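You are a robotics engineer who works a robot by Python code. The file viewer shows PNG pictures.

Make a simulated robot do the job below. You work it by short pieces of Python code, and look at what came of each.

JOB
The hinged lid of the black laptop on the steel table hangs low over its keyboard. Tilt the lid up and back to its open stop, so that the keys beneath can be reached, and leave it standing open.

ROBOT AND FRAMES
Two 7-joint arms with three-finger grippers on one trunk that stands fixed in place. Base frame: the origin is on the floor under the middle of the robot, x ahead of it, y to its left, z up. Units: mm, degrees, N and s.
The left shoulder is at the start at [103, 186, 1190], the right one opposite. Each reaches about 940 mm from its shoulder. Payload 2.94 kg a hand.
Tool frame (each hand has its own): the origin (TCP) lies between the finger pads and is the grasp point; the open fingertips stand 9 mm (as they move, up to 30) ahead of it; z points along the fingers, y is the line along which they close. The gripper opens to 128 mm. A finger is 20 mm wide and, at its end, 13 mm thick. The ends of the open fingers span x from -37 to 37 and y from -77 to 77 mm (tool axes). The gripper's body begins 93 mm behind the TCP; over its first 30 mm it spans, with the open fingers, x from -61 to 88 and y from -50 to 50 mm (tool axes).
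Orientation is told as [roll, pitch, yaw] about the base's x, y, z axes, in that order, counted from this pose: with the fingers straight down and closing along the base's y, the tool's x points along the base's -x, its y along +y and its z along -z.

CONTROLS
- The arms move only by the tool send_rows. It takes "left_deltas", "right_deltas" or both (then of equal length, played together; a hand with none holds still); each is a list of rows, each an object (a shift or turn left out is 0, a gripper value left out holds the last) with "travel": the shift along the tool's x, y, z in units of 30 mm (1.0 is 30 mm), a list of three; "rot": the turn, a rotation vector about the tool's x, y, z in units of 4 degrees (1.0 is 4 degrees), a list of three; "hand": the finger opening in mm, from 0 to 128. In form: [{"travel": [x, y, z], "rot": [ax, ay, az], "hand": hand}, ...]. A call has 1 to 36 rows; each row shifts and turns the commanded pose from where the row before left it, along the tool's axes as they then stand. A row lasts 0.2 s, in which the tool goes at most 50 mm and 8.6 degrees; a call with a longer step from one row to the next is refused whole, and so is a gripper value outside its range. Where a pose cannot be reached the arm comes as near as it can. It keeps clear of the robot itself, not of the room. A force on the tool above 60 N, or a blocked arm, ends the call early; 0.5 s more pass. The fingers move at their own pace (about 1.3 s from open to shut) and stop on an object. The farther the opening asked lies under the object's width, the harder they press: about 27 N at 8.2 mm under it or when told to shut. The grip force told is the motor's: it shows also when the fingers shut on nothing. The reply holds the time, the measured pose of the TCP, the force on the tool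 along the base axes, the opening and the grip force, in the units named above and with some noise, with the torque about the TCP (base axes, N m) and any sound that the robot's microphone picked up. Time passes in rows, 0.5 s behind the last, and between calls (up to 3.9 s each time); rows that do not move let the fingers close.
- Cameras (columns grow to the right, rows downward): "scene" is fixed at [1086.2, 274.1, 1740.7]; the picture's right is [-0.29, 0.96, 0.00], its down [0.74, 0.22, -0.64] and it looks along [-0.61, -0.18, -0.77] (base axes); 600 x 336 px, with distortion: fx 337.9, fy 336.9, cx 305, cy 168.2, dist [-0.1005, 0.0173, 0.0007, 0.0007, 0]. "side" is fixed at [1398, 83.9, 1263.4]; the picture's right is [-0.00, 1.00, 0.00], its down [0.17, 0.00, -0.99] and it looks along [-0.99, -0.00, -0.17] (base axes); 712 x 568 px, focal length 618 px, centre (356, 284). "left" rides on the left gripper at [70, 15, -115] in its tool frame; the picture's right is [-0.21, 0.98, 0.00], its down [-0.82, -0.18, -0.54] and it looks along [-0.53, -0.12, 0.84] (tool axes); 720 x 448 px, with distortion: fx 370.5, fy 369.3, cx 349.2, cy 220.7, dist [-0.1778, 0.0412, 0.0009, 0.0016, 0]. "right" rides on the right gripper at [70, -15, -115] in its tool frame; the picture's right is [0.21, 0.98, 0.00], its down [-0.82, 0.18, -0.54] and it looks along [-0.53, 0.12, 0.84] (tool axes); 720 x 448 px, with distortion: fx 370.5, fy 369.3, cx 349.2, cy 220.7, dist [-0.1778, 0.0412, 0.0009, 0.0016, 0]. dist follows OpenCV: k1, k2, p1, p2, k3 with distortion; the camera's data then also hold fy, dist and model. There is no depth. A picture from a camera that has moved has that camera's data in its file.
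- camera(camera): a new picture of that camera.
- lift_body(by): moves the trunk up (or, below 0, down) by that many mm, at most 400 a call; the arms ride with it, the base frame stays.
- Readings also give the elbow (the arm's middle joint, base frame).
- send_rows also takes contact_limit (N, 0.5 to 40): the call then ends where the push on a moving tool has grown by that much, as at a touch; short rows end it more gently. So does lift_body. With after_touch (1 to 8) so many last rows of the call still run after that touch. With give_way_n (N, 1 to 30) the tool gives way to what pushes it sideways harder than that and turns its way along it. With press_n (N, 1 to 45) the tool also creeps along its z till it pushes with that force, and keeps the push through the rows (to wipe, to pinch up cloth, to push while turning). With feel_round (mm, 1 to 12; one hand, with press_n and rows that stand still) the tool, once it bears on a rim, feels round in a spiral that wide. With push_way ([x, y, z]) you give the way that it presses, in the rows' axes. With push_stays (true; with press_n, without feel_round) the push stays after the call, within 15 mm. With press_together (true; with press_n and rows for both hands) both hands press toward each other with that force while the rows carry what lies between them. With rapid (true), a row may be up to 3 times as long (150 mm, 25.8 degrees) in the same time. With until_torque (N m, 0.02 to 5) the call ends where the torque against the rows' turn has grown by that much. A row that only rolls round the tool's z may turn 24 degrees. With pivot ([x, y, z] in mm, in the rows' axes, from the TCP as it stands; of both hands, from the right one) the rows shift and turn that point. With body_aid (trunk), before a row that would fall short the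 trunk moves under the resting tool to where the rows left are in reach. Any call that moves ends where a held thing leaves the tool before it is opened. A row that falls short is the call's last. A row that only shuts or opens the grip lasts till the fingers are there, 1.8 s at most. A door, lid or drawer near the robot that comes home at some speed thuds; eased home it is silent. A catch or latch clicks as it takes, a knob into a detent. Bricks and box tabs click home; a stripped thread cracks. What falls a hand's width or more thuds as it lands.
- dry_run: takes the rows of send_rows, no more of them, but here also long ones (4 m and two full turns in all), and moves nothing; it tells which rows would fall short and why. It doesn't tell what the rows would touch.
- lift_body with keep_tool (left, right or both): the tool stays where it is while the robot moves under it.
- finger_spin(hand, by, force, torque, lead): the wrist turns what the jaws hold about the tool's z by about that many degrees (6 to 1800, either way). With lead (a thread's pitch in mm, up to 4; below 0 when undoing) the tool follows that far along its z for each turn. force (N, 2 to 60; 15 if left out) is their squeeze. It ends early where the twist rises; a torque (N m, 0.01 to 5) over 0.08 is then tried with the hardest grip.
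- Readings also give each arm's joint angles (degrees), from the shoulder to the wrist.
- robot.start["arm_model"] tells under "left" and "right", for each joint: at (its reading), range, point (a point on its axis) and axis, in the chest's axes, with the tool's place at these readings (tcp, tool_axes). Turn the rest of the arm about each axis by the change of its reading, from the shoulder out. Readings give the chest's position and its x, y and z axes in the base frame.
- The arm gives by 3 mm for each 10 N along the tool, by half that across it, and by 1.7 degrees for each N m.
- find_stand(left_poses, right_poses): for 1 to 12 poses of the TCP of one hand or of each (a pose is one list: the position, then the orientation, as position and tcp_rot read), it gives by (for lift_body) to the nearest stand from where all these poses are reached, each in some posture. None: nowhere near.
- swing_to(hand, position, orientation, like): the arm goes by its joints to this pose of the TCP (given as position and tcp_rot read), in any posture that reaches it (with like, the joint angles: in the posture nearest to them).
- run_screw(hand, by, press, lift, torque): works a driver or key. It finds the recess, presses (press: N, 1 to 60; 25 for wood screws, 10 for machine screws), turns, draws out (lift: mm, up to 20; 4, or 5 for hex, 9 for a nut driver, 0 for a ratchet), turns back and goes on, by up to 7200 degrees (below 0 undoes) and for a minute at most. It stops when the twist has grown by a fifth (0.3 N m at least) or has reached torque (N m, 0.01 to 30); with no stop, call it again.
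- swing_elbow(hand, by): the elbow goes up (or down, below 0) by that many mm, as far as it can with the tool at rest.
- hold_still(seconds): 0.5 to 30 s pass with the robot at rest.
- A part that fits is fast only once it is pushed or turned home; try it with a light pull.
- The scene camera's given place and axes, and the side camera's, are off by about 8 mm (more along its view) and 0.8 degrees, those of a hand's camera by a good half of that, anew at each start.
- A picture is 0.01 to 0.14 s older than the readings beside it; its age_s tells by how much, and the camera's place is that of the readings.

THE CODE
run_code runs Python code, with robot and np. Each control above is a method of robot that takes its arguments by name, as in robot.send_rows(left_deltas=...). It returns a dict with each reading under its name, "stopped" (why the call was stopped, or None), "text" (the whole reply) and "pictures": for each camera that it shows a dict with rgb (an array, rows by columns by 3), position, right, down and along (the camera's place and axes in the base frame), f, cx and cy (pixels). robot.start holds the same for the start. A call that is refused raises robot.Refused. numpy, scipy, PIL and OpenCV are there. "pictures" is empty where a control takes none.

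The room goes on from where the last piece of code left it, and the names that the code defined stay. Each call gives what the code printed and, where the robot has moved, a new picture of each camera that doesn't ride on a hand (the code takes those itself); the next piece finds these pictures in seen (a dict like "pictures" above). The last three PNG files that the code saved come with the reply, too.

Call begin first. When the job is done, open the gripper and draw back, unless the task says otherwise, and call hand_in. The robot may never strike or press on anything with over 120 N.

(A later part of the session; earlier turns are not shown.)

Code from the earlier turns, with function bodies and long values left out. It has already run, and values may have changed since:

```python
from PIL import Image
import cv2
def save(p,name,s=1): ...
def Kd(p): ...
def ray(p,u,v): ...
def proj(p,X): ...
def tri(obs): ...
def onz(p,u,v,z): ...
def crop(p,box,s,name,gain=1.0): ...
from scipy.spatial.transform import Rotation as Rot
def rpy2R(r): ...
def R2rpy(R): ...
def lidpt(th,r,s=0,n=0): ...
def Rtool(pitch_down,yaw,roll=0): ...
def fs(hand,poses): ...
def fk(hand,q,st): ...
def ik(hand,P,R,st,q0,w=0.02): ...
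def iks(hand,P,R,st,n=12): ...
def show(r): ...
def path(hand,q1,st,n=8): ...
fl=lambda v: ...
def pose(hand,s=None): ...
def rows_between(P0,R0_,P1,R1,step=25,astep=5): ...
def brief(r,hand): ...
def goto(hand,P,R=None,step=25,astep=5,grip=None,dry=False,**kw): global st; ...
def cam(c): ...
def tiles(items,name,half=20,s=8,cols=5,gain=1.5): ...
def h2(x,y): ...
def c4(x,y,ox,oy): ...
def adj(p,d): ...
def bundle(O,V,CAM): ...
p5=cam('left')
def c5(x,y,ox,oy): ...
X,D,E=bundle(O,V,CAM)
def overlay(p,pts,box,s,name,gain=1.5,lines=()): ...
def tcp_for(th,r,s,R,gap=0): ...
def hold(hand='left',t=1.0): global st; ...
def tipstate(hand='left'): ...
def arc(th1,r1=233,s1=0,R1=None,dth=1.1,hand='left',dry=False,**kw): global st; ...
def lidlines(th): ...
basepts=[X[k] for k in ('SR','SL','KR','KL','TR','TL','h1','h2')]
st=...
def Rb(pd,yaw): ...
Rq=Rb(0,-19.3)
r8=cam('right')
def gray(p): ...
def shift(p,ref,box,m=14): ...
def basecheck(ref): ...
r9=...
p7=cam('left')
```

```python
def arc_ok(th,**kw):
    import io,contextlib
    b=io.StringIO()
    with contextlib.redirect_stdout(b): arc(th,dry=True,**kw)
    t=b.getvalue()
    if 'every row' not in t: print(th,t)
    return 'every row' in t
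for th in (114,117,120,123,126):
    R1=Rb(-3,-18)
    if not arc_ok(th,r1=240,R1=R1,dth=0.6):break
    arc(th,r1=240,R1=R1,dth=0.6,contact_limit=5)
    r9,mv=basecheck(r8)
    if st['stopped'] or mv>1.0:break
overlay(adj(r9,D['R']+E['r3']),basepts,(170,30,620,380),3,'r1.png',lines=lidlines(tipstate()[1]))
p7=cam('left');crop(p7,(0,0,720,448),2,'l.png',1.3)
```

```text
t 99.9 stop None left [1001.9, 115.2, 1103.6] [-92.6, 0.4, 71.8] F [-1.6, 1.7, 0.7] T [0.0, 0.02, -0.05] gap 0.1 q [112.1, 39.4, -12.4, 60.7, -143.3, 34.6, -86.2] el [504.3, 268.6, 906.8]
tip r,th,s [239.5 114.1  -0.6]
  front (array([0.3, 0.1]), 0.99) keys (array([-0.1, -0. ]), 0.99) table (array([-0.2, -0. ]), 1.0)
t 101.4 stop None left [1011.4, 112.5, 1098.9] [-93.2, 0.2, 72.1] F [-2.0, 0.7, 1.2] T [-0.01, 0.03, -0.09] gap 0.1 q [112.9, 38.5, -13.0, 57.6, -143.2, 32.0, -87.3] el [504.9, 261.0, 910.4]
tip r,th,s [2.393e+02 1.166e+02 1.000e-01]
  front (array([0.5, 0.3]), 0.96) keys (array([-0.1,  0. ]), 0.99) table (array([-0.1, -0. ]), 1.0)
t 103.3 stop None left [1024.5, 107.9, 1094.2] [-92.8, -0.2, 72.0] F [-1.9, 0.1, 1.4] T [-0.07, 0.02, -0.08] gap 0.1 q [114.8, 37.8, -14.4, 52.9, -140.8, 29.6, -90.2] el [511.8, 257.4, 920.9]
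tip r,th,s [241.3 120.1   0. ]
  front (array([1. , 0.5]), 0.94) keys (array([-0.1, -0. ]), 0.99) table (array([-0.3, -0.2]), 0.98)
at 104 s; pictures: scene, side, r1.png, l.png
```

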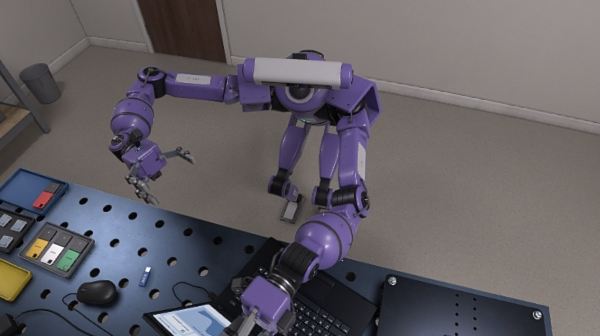

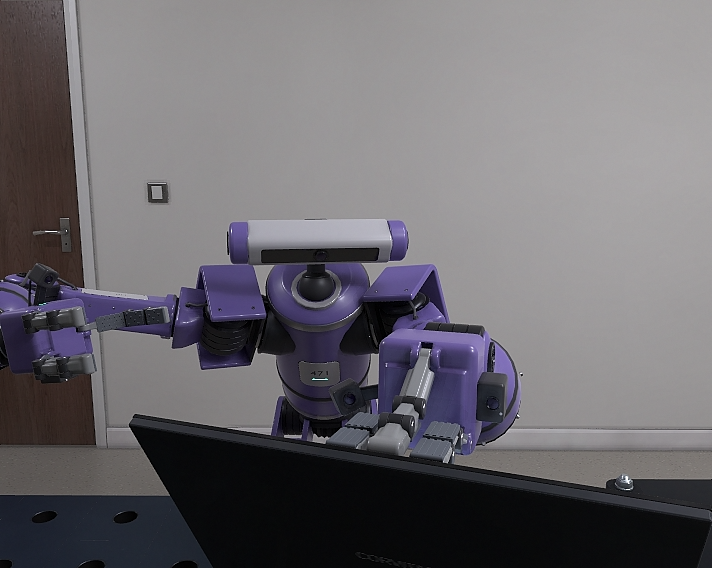

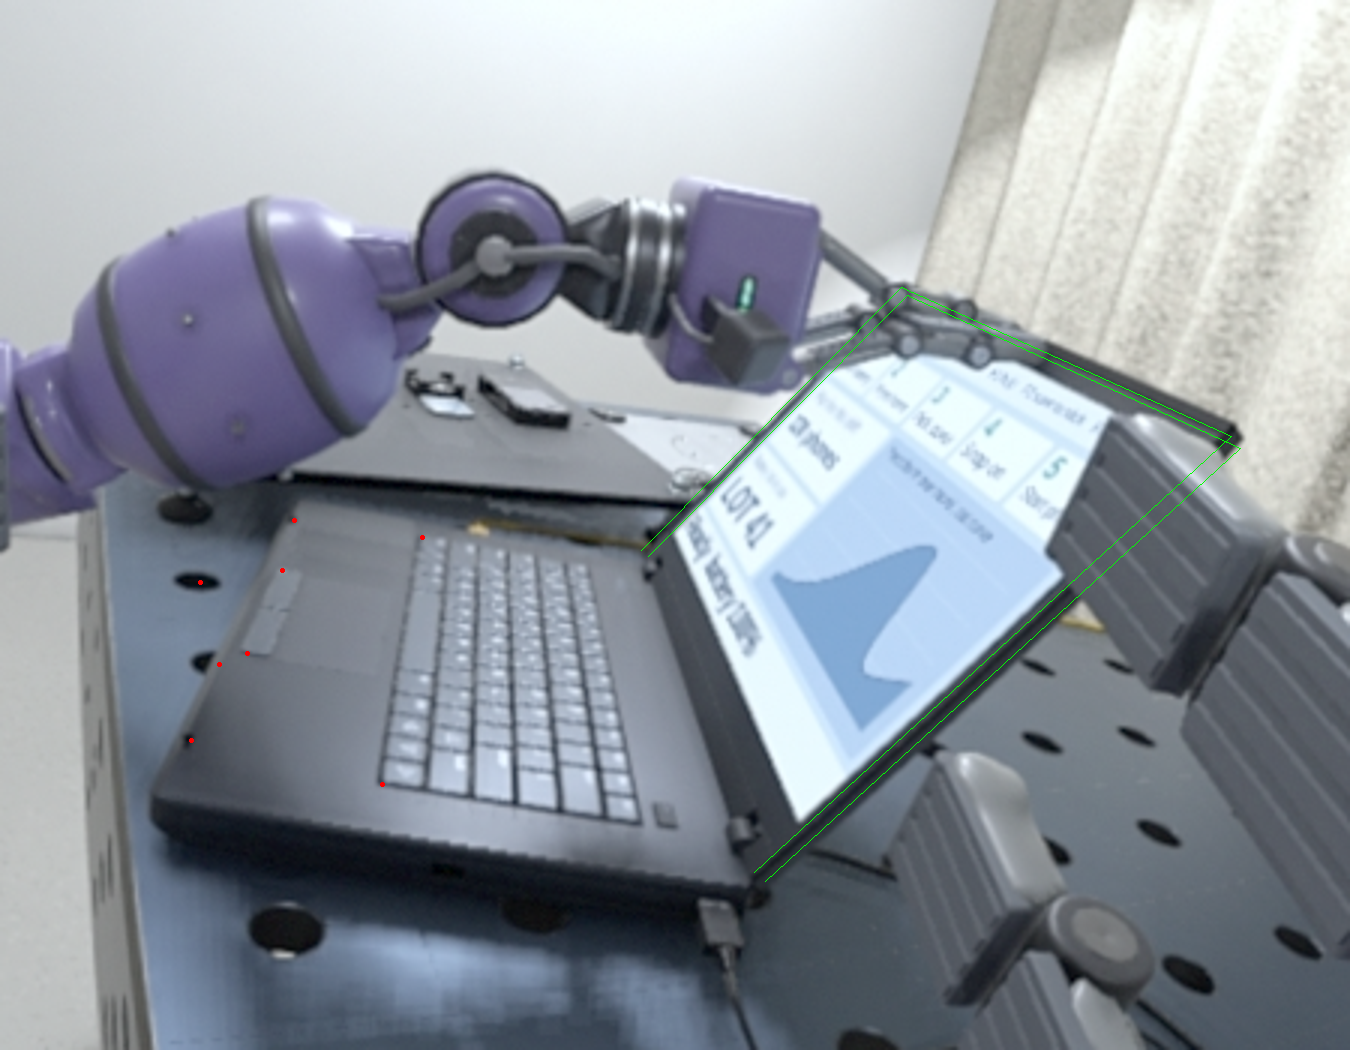

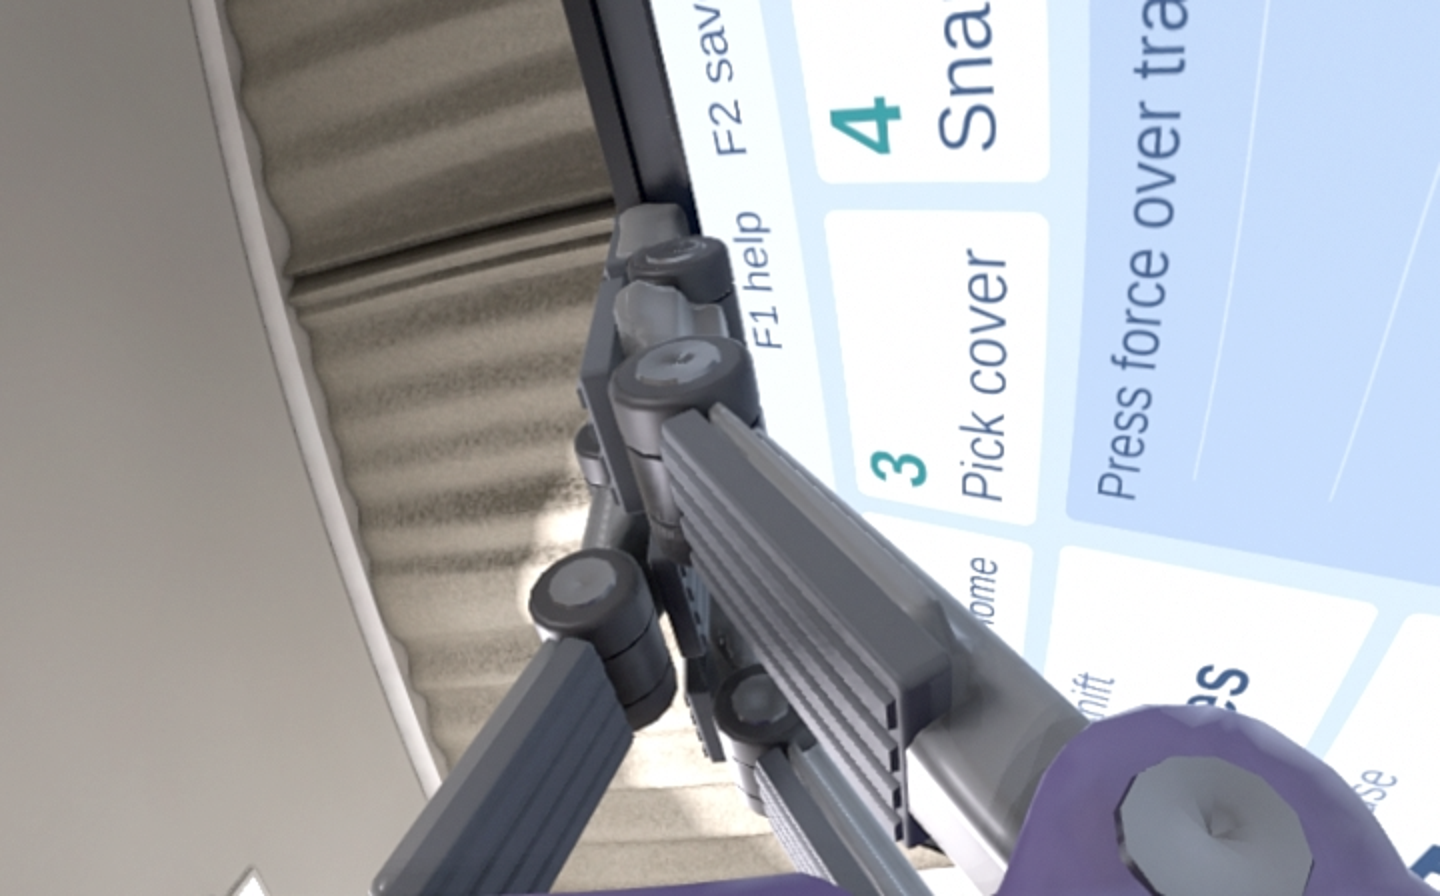

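```python
def basecheck(ref):
    p=cam('right')
    k=shift(p,ref,(290,275,345,300));k2=shift(p,ref,(248,215,280,255));t=shift(p,ref,(245,328,290,355))
    print('  keys',k,'pad',k2,'table',t);return p,np.linalg.norm(k[0])
for th in (122.5,125,127.5,130,132.5):
    R1=Rb(-3,-17)
    if not arc_ok(th,r1=240,R1=R1,dth=0.5):break
    arc(th,r1=240,R1=R1,dth=0.5,contact_limit=5)
    r9,mv=basecheck(r8)
    if st['stopped'] or mv>0.7 or np.linalg.norm(st['left_force'])>6:break
overlay(adj(r9,D['R']+E['r3']),basepts,(170,30,620,380),3,'r1.png',lines=lidlines(tipstate()[1]))
p7=cam('left');crop(p7,(0,0,720,448),2,'l.png',1.3)
```

```text
t 107.8 stop None left [1032.4, 104.7, 1088.2] [-93.1, 0.0, 73.0] F [-2.0, -0.1, 0.4] T [-0.05, 0.02, -0.13] gap 0.1 q [115.7, 36.6, -14.7, 49.8, -142.2, 27.6, -89.9] el [511.7, 243.3, 926.7]
tip r,th,s [240.3 122.6  -0. ]
  keys (array([-0.,  0.]), 1.0) pad (array([-0. , -0.1]), 0.99) table (array([-0.2, -0.2]), 0.97)
t 109.3 stop None left [1039.4, 101.6, 1082.7] [-93.1, 0.0, 73.1] F [-0.8, 2.5, 0.5] T [-0.04, -0.01, -0.05] gap 0.1 q [116.7, 35.8, -15.4, 47.0, -141.3, 25.8, -91.1] el [513.5, 238.3, 929.7]
tip r,th,s [239.7 124.8  -0.6]
  keys (array([-0.1,  0. ]), 0.99) pad (array([-0.2, -0.2]), 0.99) table (array([ 0.5, -0.2]), 0.91)
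t 111.1 stop None left [1048.3, 98.8, 1076.8] [-93.1, 0.0, 73.1] F [-2.0, 0.9, 0.8] T [-0.05, -0.06, -0.09] gap 0.1 q [118.1, 35.1, -16.5, 42.9, -138.5, 23.3, -93.9] el [514.6, 233.0, 937.6]
tip r,th,s [240.1 127.4  -0.3]
  keys (array([-0.1,  0. ]), 0.96) pad (array([-0.2, -0.2]), 0.99) table (array([ 0.9, -0.2]), 0.74)
t 112.7 stop None left [1057.8, 98.1, 1069.9] [-93.1, 0.0, 73.0] F [-2.1, -1.1, 2.0] T [-0.04, -0.01, -0.12] gap 0.1 q [120.0, 34.3, -18.0, 37.7, -133.6, 20.5, -98.5] el [518.2, 225.1, 948.7]
tip r,th,s [240.2 130.2   2.1]
  keys (array([-0.1, -0. ]), 0.9) pad (array([-0.1, -0.2]), 0.98) table (array([ 0.6, -0.3]), 0.67)
t 115.0 stop None left [1063.5, 92.2, 1062.5] [-93.1, 0.0, 73.1] F [-1.3, -0.7, 0.3] T [-0.03, -0.01, -0.06] gap 0.1 q [121.3, 33.5, -19.1, 33.9, -129.9, 18.3, -102.2] el [519.1, 214.7, 951.5]
tip r,th,s [239.2 132.7  -1.5]
  keys (array([-0.1, -0.1]), 0.84) pad (array([-0.1, -0.3]), 0.97) table (array([ 0.6, -0.4]), 0.66)
at 116 s; pictures: scene, side, r1.png, l.png
```

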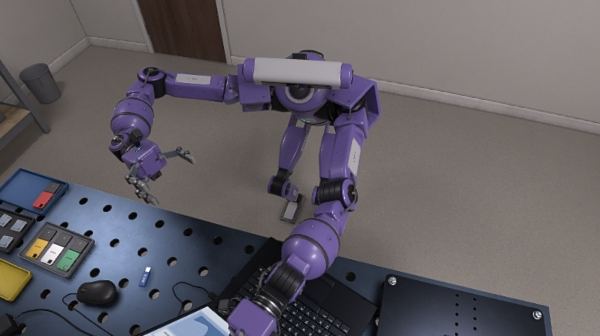

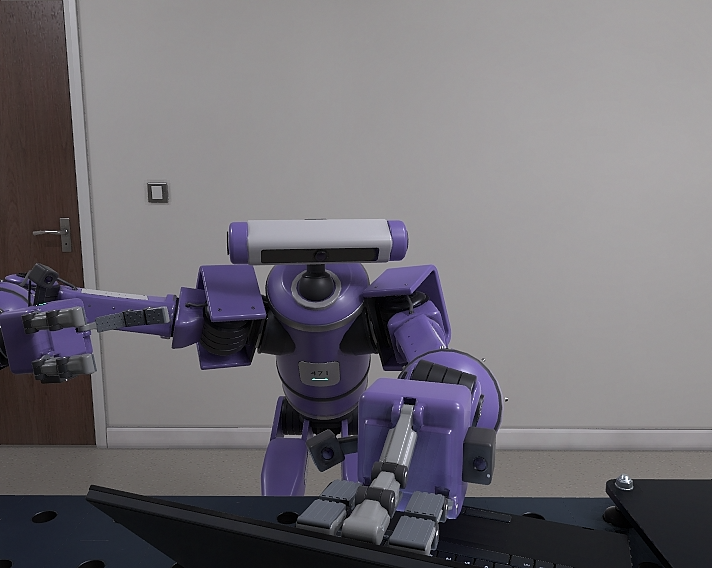

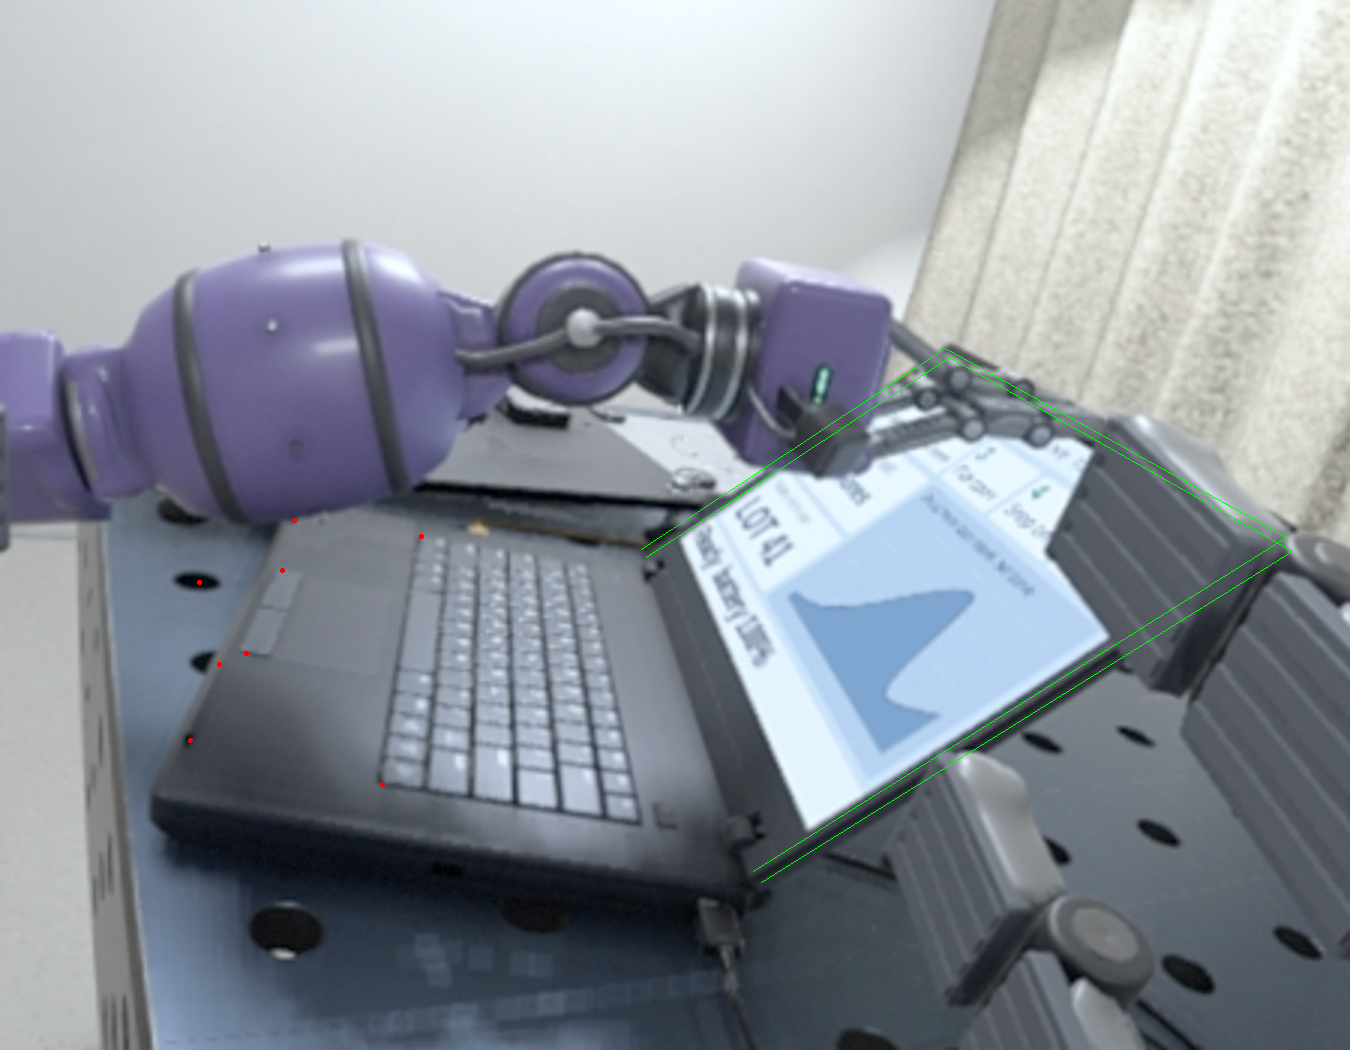

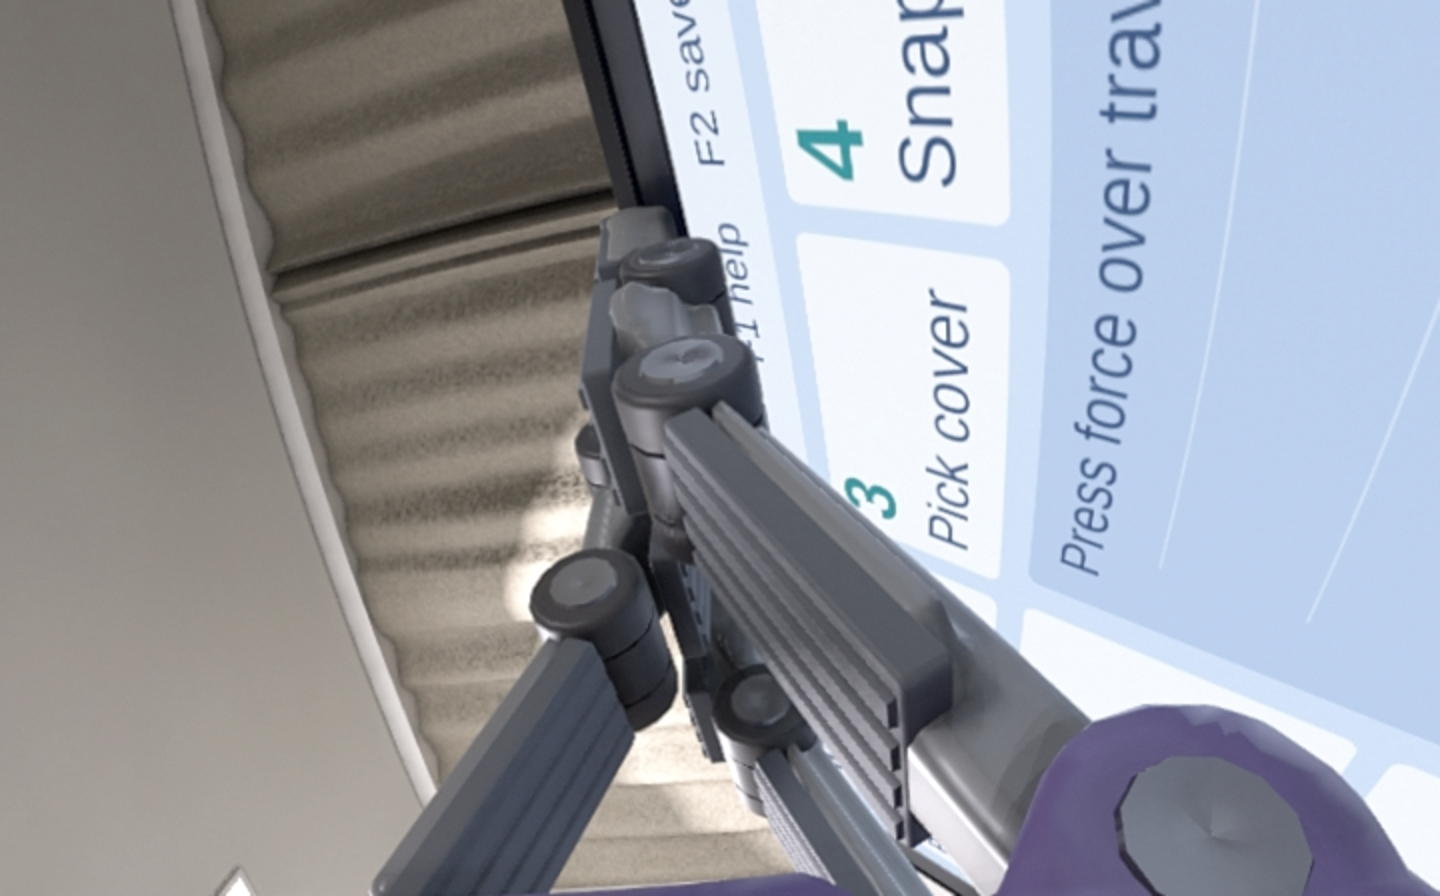

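```python
s0=cam('side');l0=cam('left');print('F',hold(t=1.0))
s0b=cam('side');print(shift(s0b,s0,(78,476,120,510),m=22))
R1=Rb(-3,-17)
if arc_ok(134.5,r1=240,R1=R1,dth=0.4):
    arc(134.5,r1=240,R1=R1,dth=0.4,contact_limit=5)
s1=cam('side');print('corner shift',shift(s1,s0,(78,476,120,510),m=22));r9,mv=basecheck(r8)
print('F',hold(t=1.0))
l1=cam('left')
def side_by(ps,box,s,name,gain=1.6):
    ims=[]
    for p in ps:
        a_=((p['rgb']/255.)**(1/gain)*255).astype(np.uint8);im=Image.fromarray(a_).crop(box);ims.append(np.array(im.resize((im.width*s,im.height*s),Image.BICUBIC)))
    Image.fromarray(np.hstack(ims)).save(name)
side_by([p5,l0,l1],(270,70,390,200),4,'a.png')
side_by([s0,s1],(60,460,200,568),5,'b.png')
```

```text
F [0.3 0.1 0.8]
(array([-0.5,  0.3]), 0.99)
t 120.5 stop None left [1070.8, 92.3, 1059.0] [-92.7, 0.4, 72.5] F [-1.3, 0.2, 0.3] T [0.0, -0.02, -0.09] gap 0.1 q [123.8, 32.6, -19.9, 27.9, -119.4, 16.8, -112.5] el [521.4, 207.2, 968.0]
tip r,th,s [241.1 134.5   0.8]
corner shift (array([-21.4,   7.3]), 0.84)
  keys (array([-0.1, -0. ]), 0.78) pad (array([-0.1, -0.1]), 0.98) table (array([ 0.5, -0.3]), 0.65)
F [-1.1  1.5  0.5]
at 122 s; pictures: scene, side, a.png, b.png
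```

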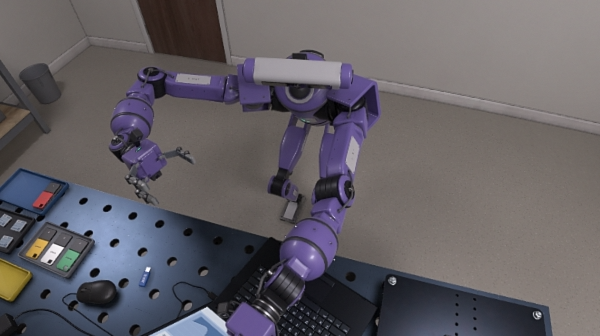

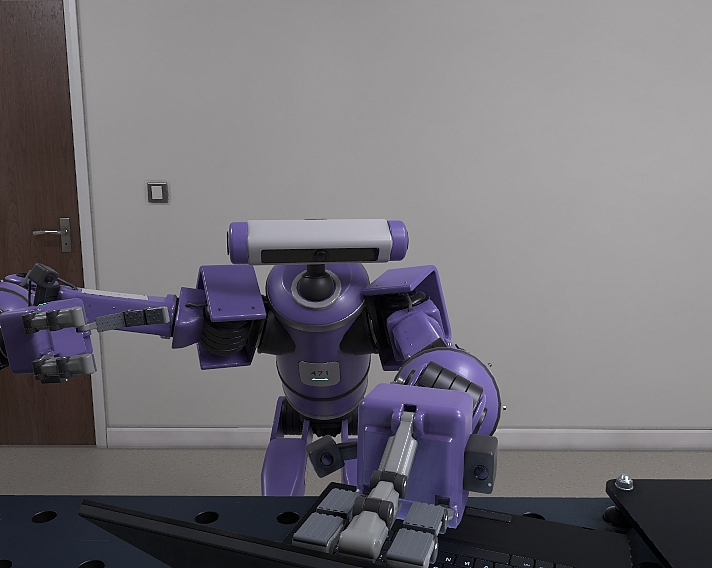

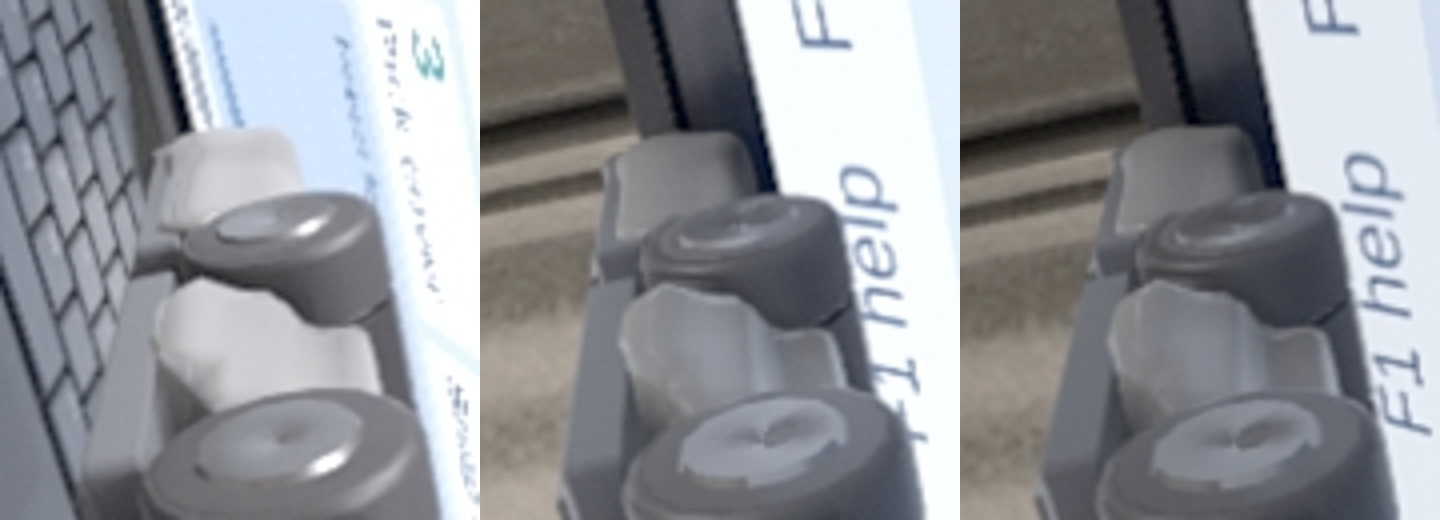

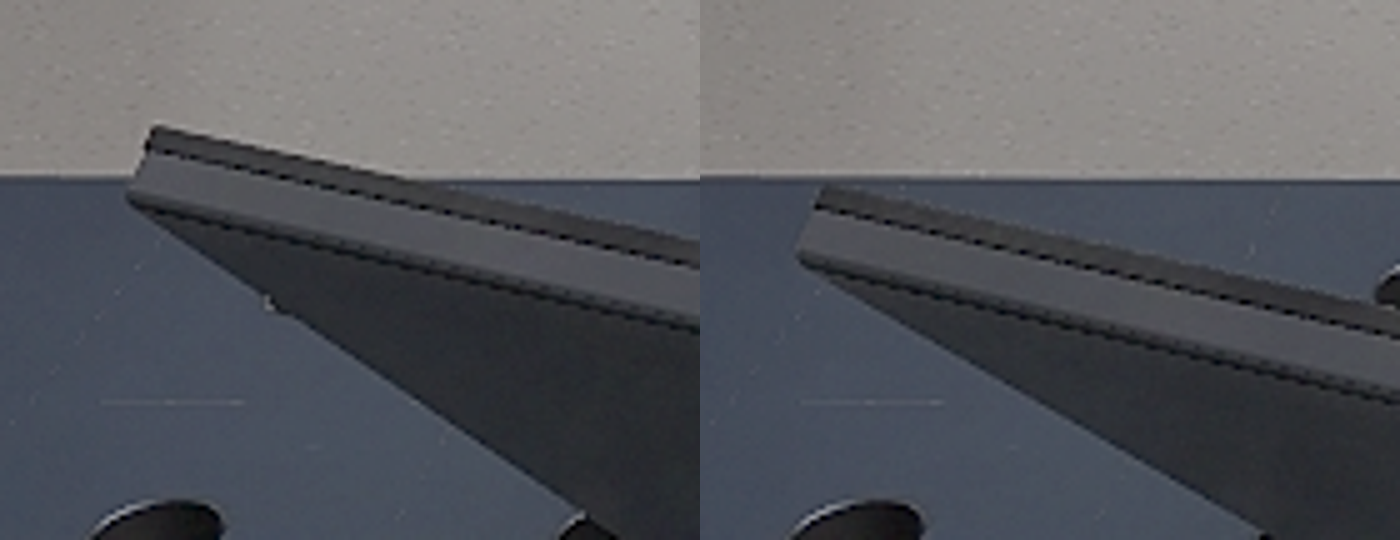

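```python
def corner(p):
    # lowest-left tip of the lid in the side picture
    g=gray(p);return g
R1=Rb(-3,-16)
if arc_ok(136.5,r1=240,R1=R1,dth=0.4):
    arc(136.5,r1=240,R1=R1,dth=0.4,contact_limit=5)
s2=cam('side');r9,mv=basecheck(r8)
print('F',hold(t=1.0))
l2=cam('left')
side_by([p5,l1,l2],(270,70,390,200),4,'a.png')
side_by([s1,s2],(50,460,190,568),5,'b.png')
overlay(adj(r9,D['R']+E['r3']),basepts,(170,30,620,380),3,'r1.png',lines=lidlines(tipstate()[1]))
```

```text
t 125.5 stop None left [1075.6, 88.7, 1049.3] [-93.2, -0.3, 74.0] F [-0.4, 0.2, -0.5] T [-0.07, 0.01, 0.02] gap 0.1 q [124.1, 31.5, -20.7, 25.7, -121.2, 14.1, -111.3] el [520.0, 196.9, 967.2]
tip r,th,s [238.2 137.   -0.5]
  keys (array([-0. , -7.9]), 0.77) pad (array([-0.1, -0.2]), 0.96) table (array([ 0.1, -0.3]), 0.66)
F [-0.2 -0.5  0.4]
at 127 s; pictures: scene, side, a.png, b.png, r1.png
```

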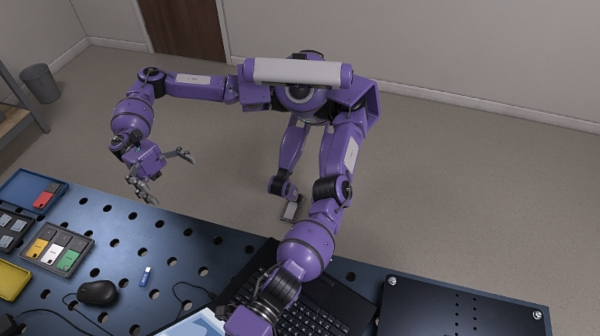

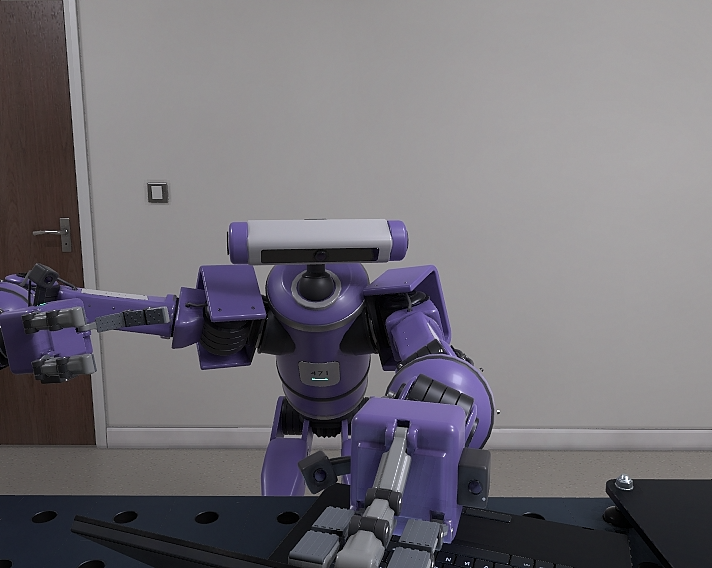

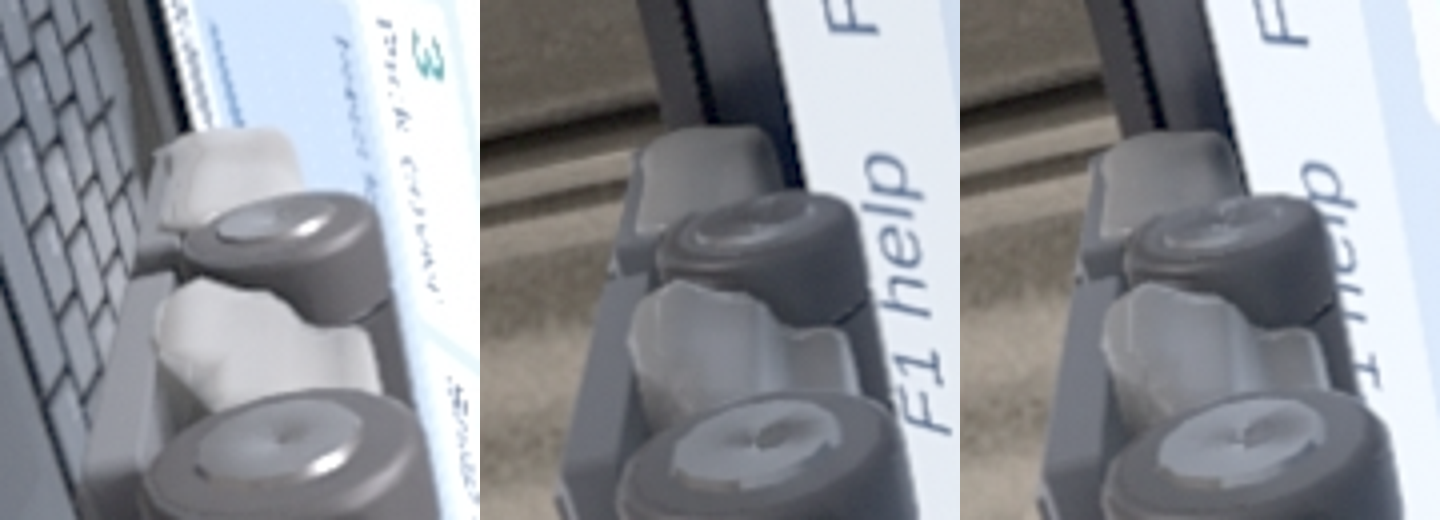

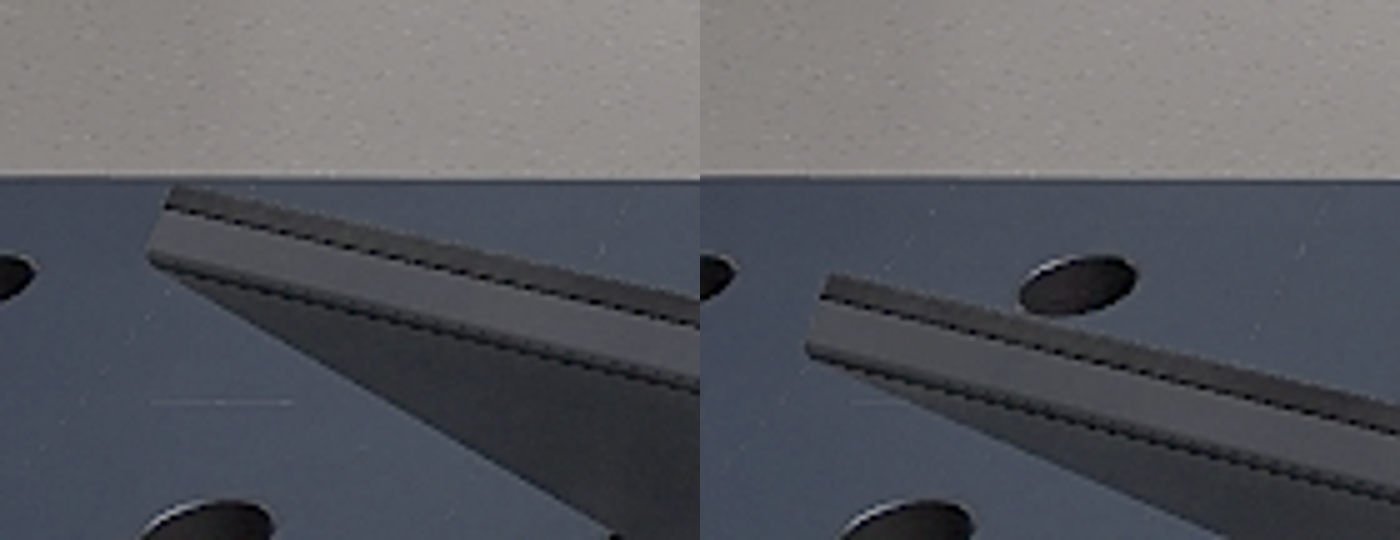

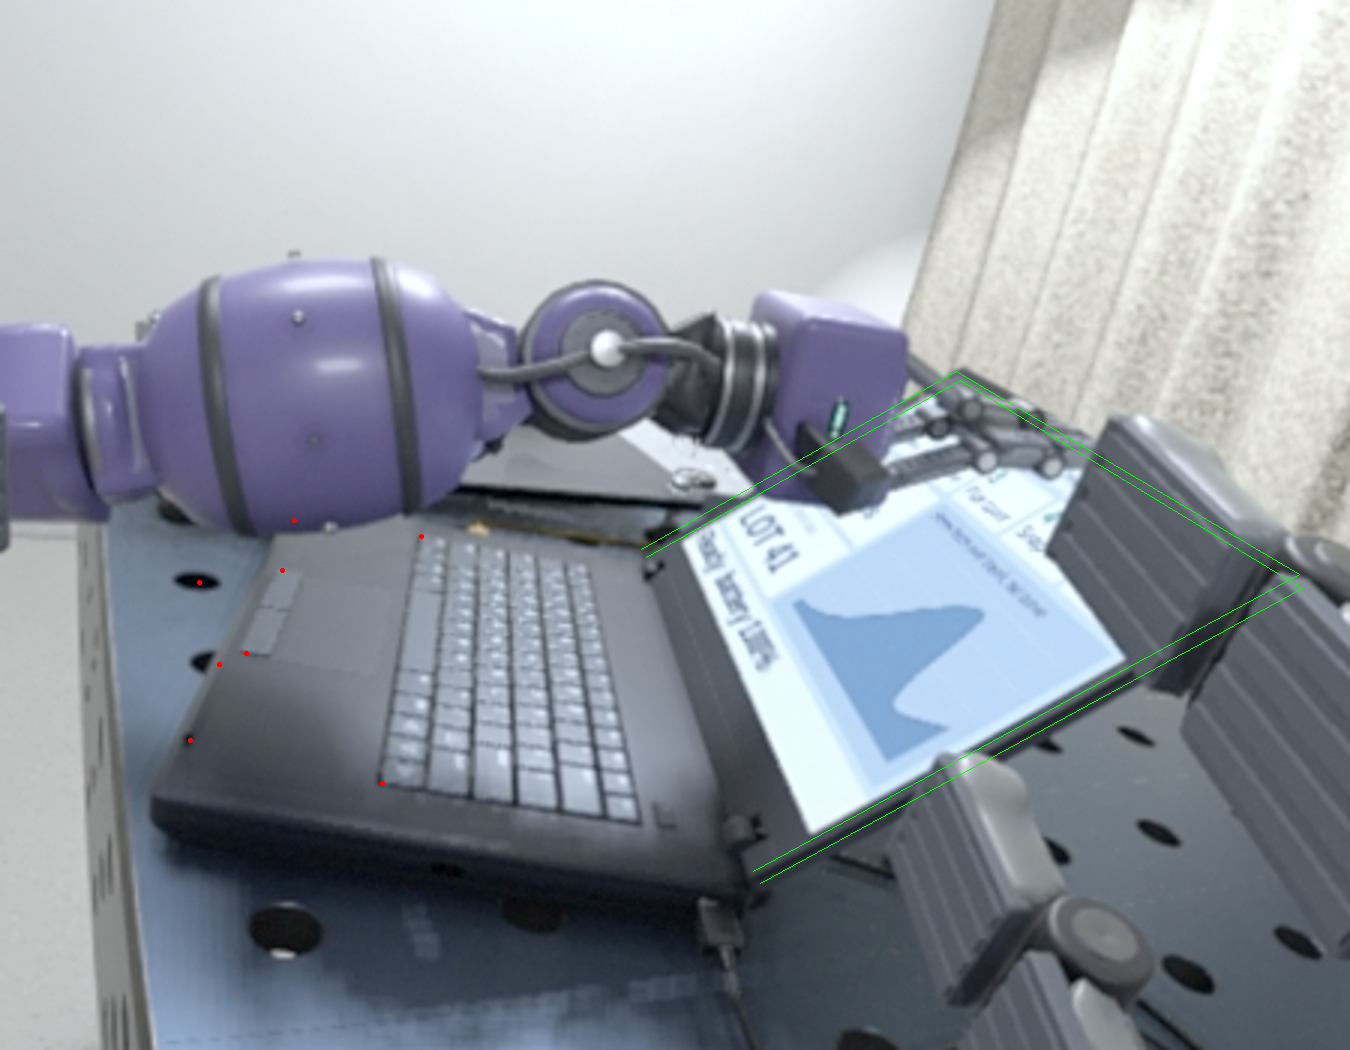

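```python
Pt,Rt=pose('left')
R1=Rb(-3,-17)
Pa=tcp_for(131,240,0,R1);Pb=tcp_for(131,241,-115,R1);print(Pt,Pa,Pb)
goto('left',Pa,R1,step=5,contact_limit=4)
goto('left',Pb,R1,dry=True)
goto('left',Pb,R1,step=6,contact_limit=4)
print(tipstate())
for th in (138,141,144,147,150):
    print(th,arc_ok(th,r1=240,s1=-115,R1=R1,dth=0.6))
s3=cam('side');side_by([s2,s3],(50,460,190,568),5,'b.png')
r10=cam('right');overlay(adj(r10,D['R']+E['r3']),basepts,(170,30,620,380),3,'r1.png',lines=lidlines(136.5))
```

```text
[1075.6   88.8 1049.5] [1059.5354544    95.22258984 1067.72832929] [1022.13173936  -13.52662862 1068.48303887]
t 130.4 stop None left [1059.0, 96.0, 1068.9] [-92.5, 0.0, 73.1] F [0.2, -0.9, 0.0] T [0.0, 0.02, -0.01] gap 0.1 q [120.0, 33.6, -16.1, 37.1, -134.2, 21.2, -100.0] el [519.6, 220.4, 949.4]
every row is in reach
t 136.1 stop None left [1023.1, -13.0, 1069.0] [-92.9, 0.0, 73.0] F [0.4, -0.4, -0.7] T [-0.03, 0.01, -0.01] gap 0.1 q [119.6, 32.2, -32.5, 50.1, -164.5, 26.0, -55.2] el [519.0, 205.7, 935.7]
(np.float64(241.94595374169256), np.float64(131.0571248560362), np.float64(-114.18278110602742))
138 True
141 True
144 True
147 True
150 True
at 137 s; pictures: scene, side, b.png, r1.png
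```

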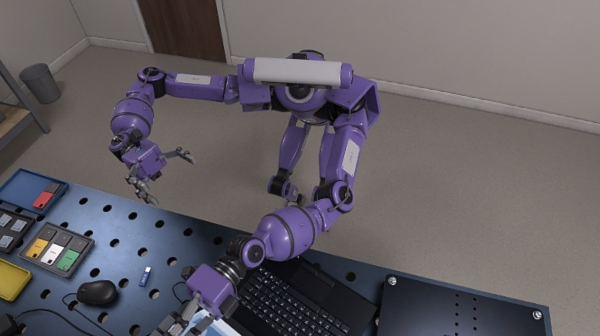

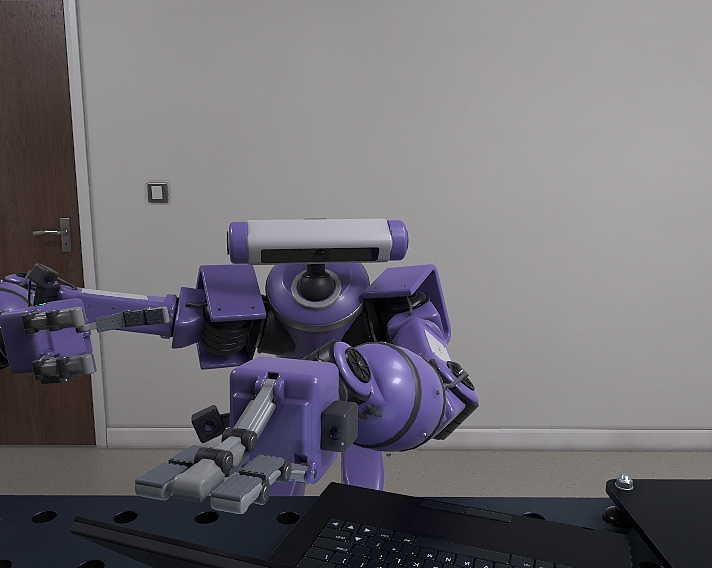

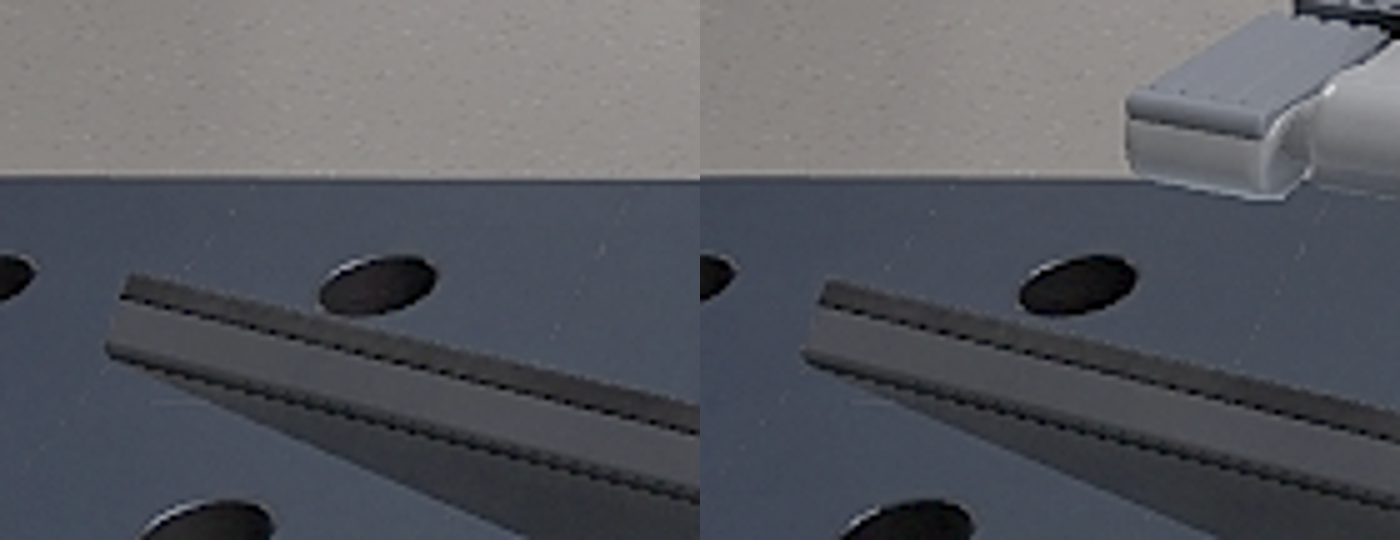

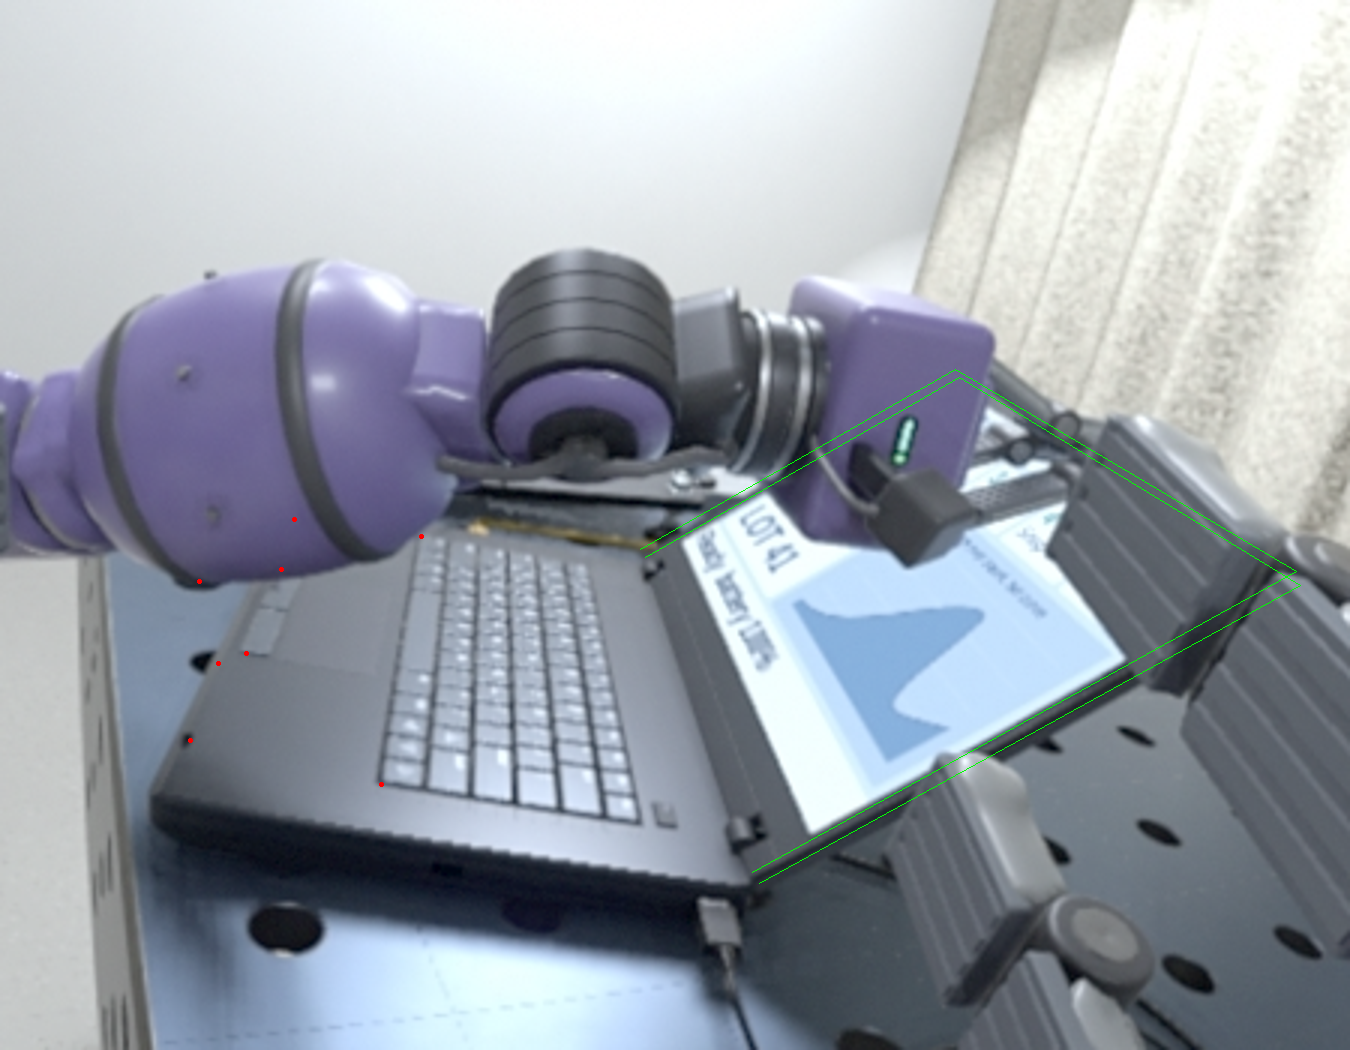

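```python
goto('right',[690,-235,1075],Rtool(-10,48,180))
rr=cam('right')
R1=Rb(2,-17)
arc(136,r1=241,s1=-115,R1=R1,dth=0.6,contact_limit=4)
log=[]
for th in (138.5,141):
    if not arc_ok(th,r1=241,s1=-115,R1=R1,dth=0.4):break
    arc(th,r1=241,s1=-115,R1=R1,dth=0.4,contact_limit=4)
    log.append((cam('side'),cam('right'),cam('left')))
    if st['stopped'] or np.linalg.norm(st['left_force'])>5:break
print(hold(t=0.6))
side_by([s3]+[l[0] for l in log],(40,480,160,568),4,'b.png')
side_by([p5]+[l[2] for l in log],(270,70,390,200),4,'a.png')
overlay(adj(log[-1][1],D['R']),basepts,(100,60,560,380),3,'r1.png',lines=lidlines(tipstate()[1]))
```

```text
t 140.4 stop None right [689.7, -235.5, 1076.4] [178.2, 80.0, 46.3] F [-0.2, 0.8, -0.7] T [0.03, 0.01, -0.03] gap 127.9 q [88.8, 113.5, -48.7, 111.3, 54.3, 27.1, -128.3] el [222.4, -533.5, 1070.5]
t 142.8 stop None left [1035.6, -19.4, 1056.1] [-88.3, -0.1, 73.2] F [-0.6, -0.3, 0.1] T [-0.02, -0.02, -0.03] gap 0.1 q [123.7, 30.9, -36.3, 42.5, -155.8, 26.3, -60.7] el [518.8, 189.4, 958.6]
tip r,th,s [ 240.5  135.8 -116. ]
t 144.8 stop None left [1043.9, -20.8, 1049.1] [-88.0, 0.1, 73.0] F [-1.3, 0.1, 0.6] T [-0.02, -0.02, -0.01] gap 0.1 q [124.9, 29.8, -37.1, 38.2, -153.3, 23.8, -62.7] el [517.1, 179.4, 965.5]
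tip r,th,s [ 241.4  138.4 -114.7]
t 146.7 stop None left [1049.0, -23.8, 1040.4] [-88.0, 0.2, 73.0] F [-0.4, 0.4, 0.6] T [-0.05, -0.03, -0.04] gap 0.1 q [125.8, 28.3, -37.6, 34.1, -152.4, 21.3, -63.8] el [516.5, 171.0, 967.6]
tip r,th,s [ 239.9  140.9 -115.8]
[-2.4 -0.2  1.7]
at 148 s; pictures: scene, side, b.png, a.png, r1.png
```

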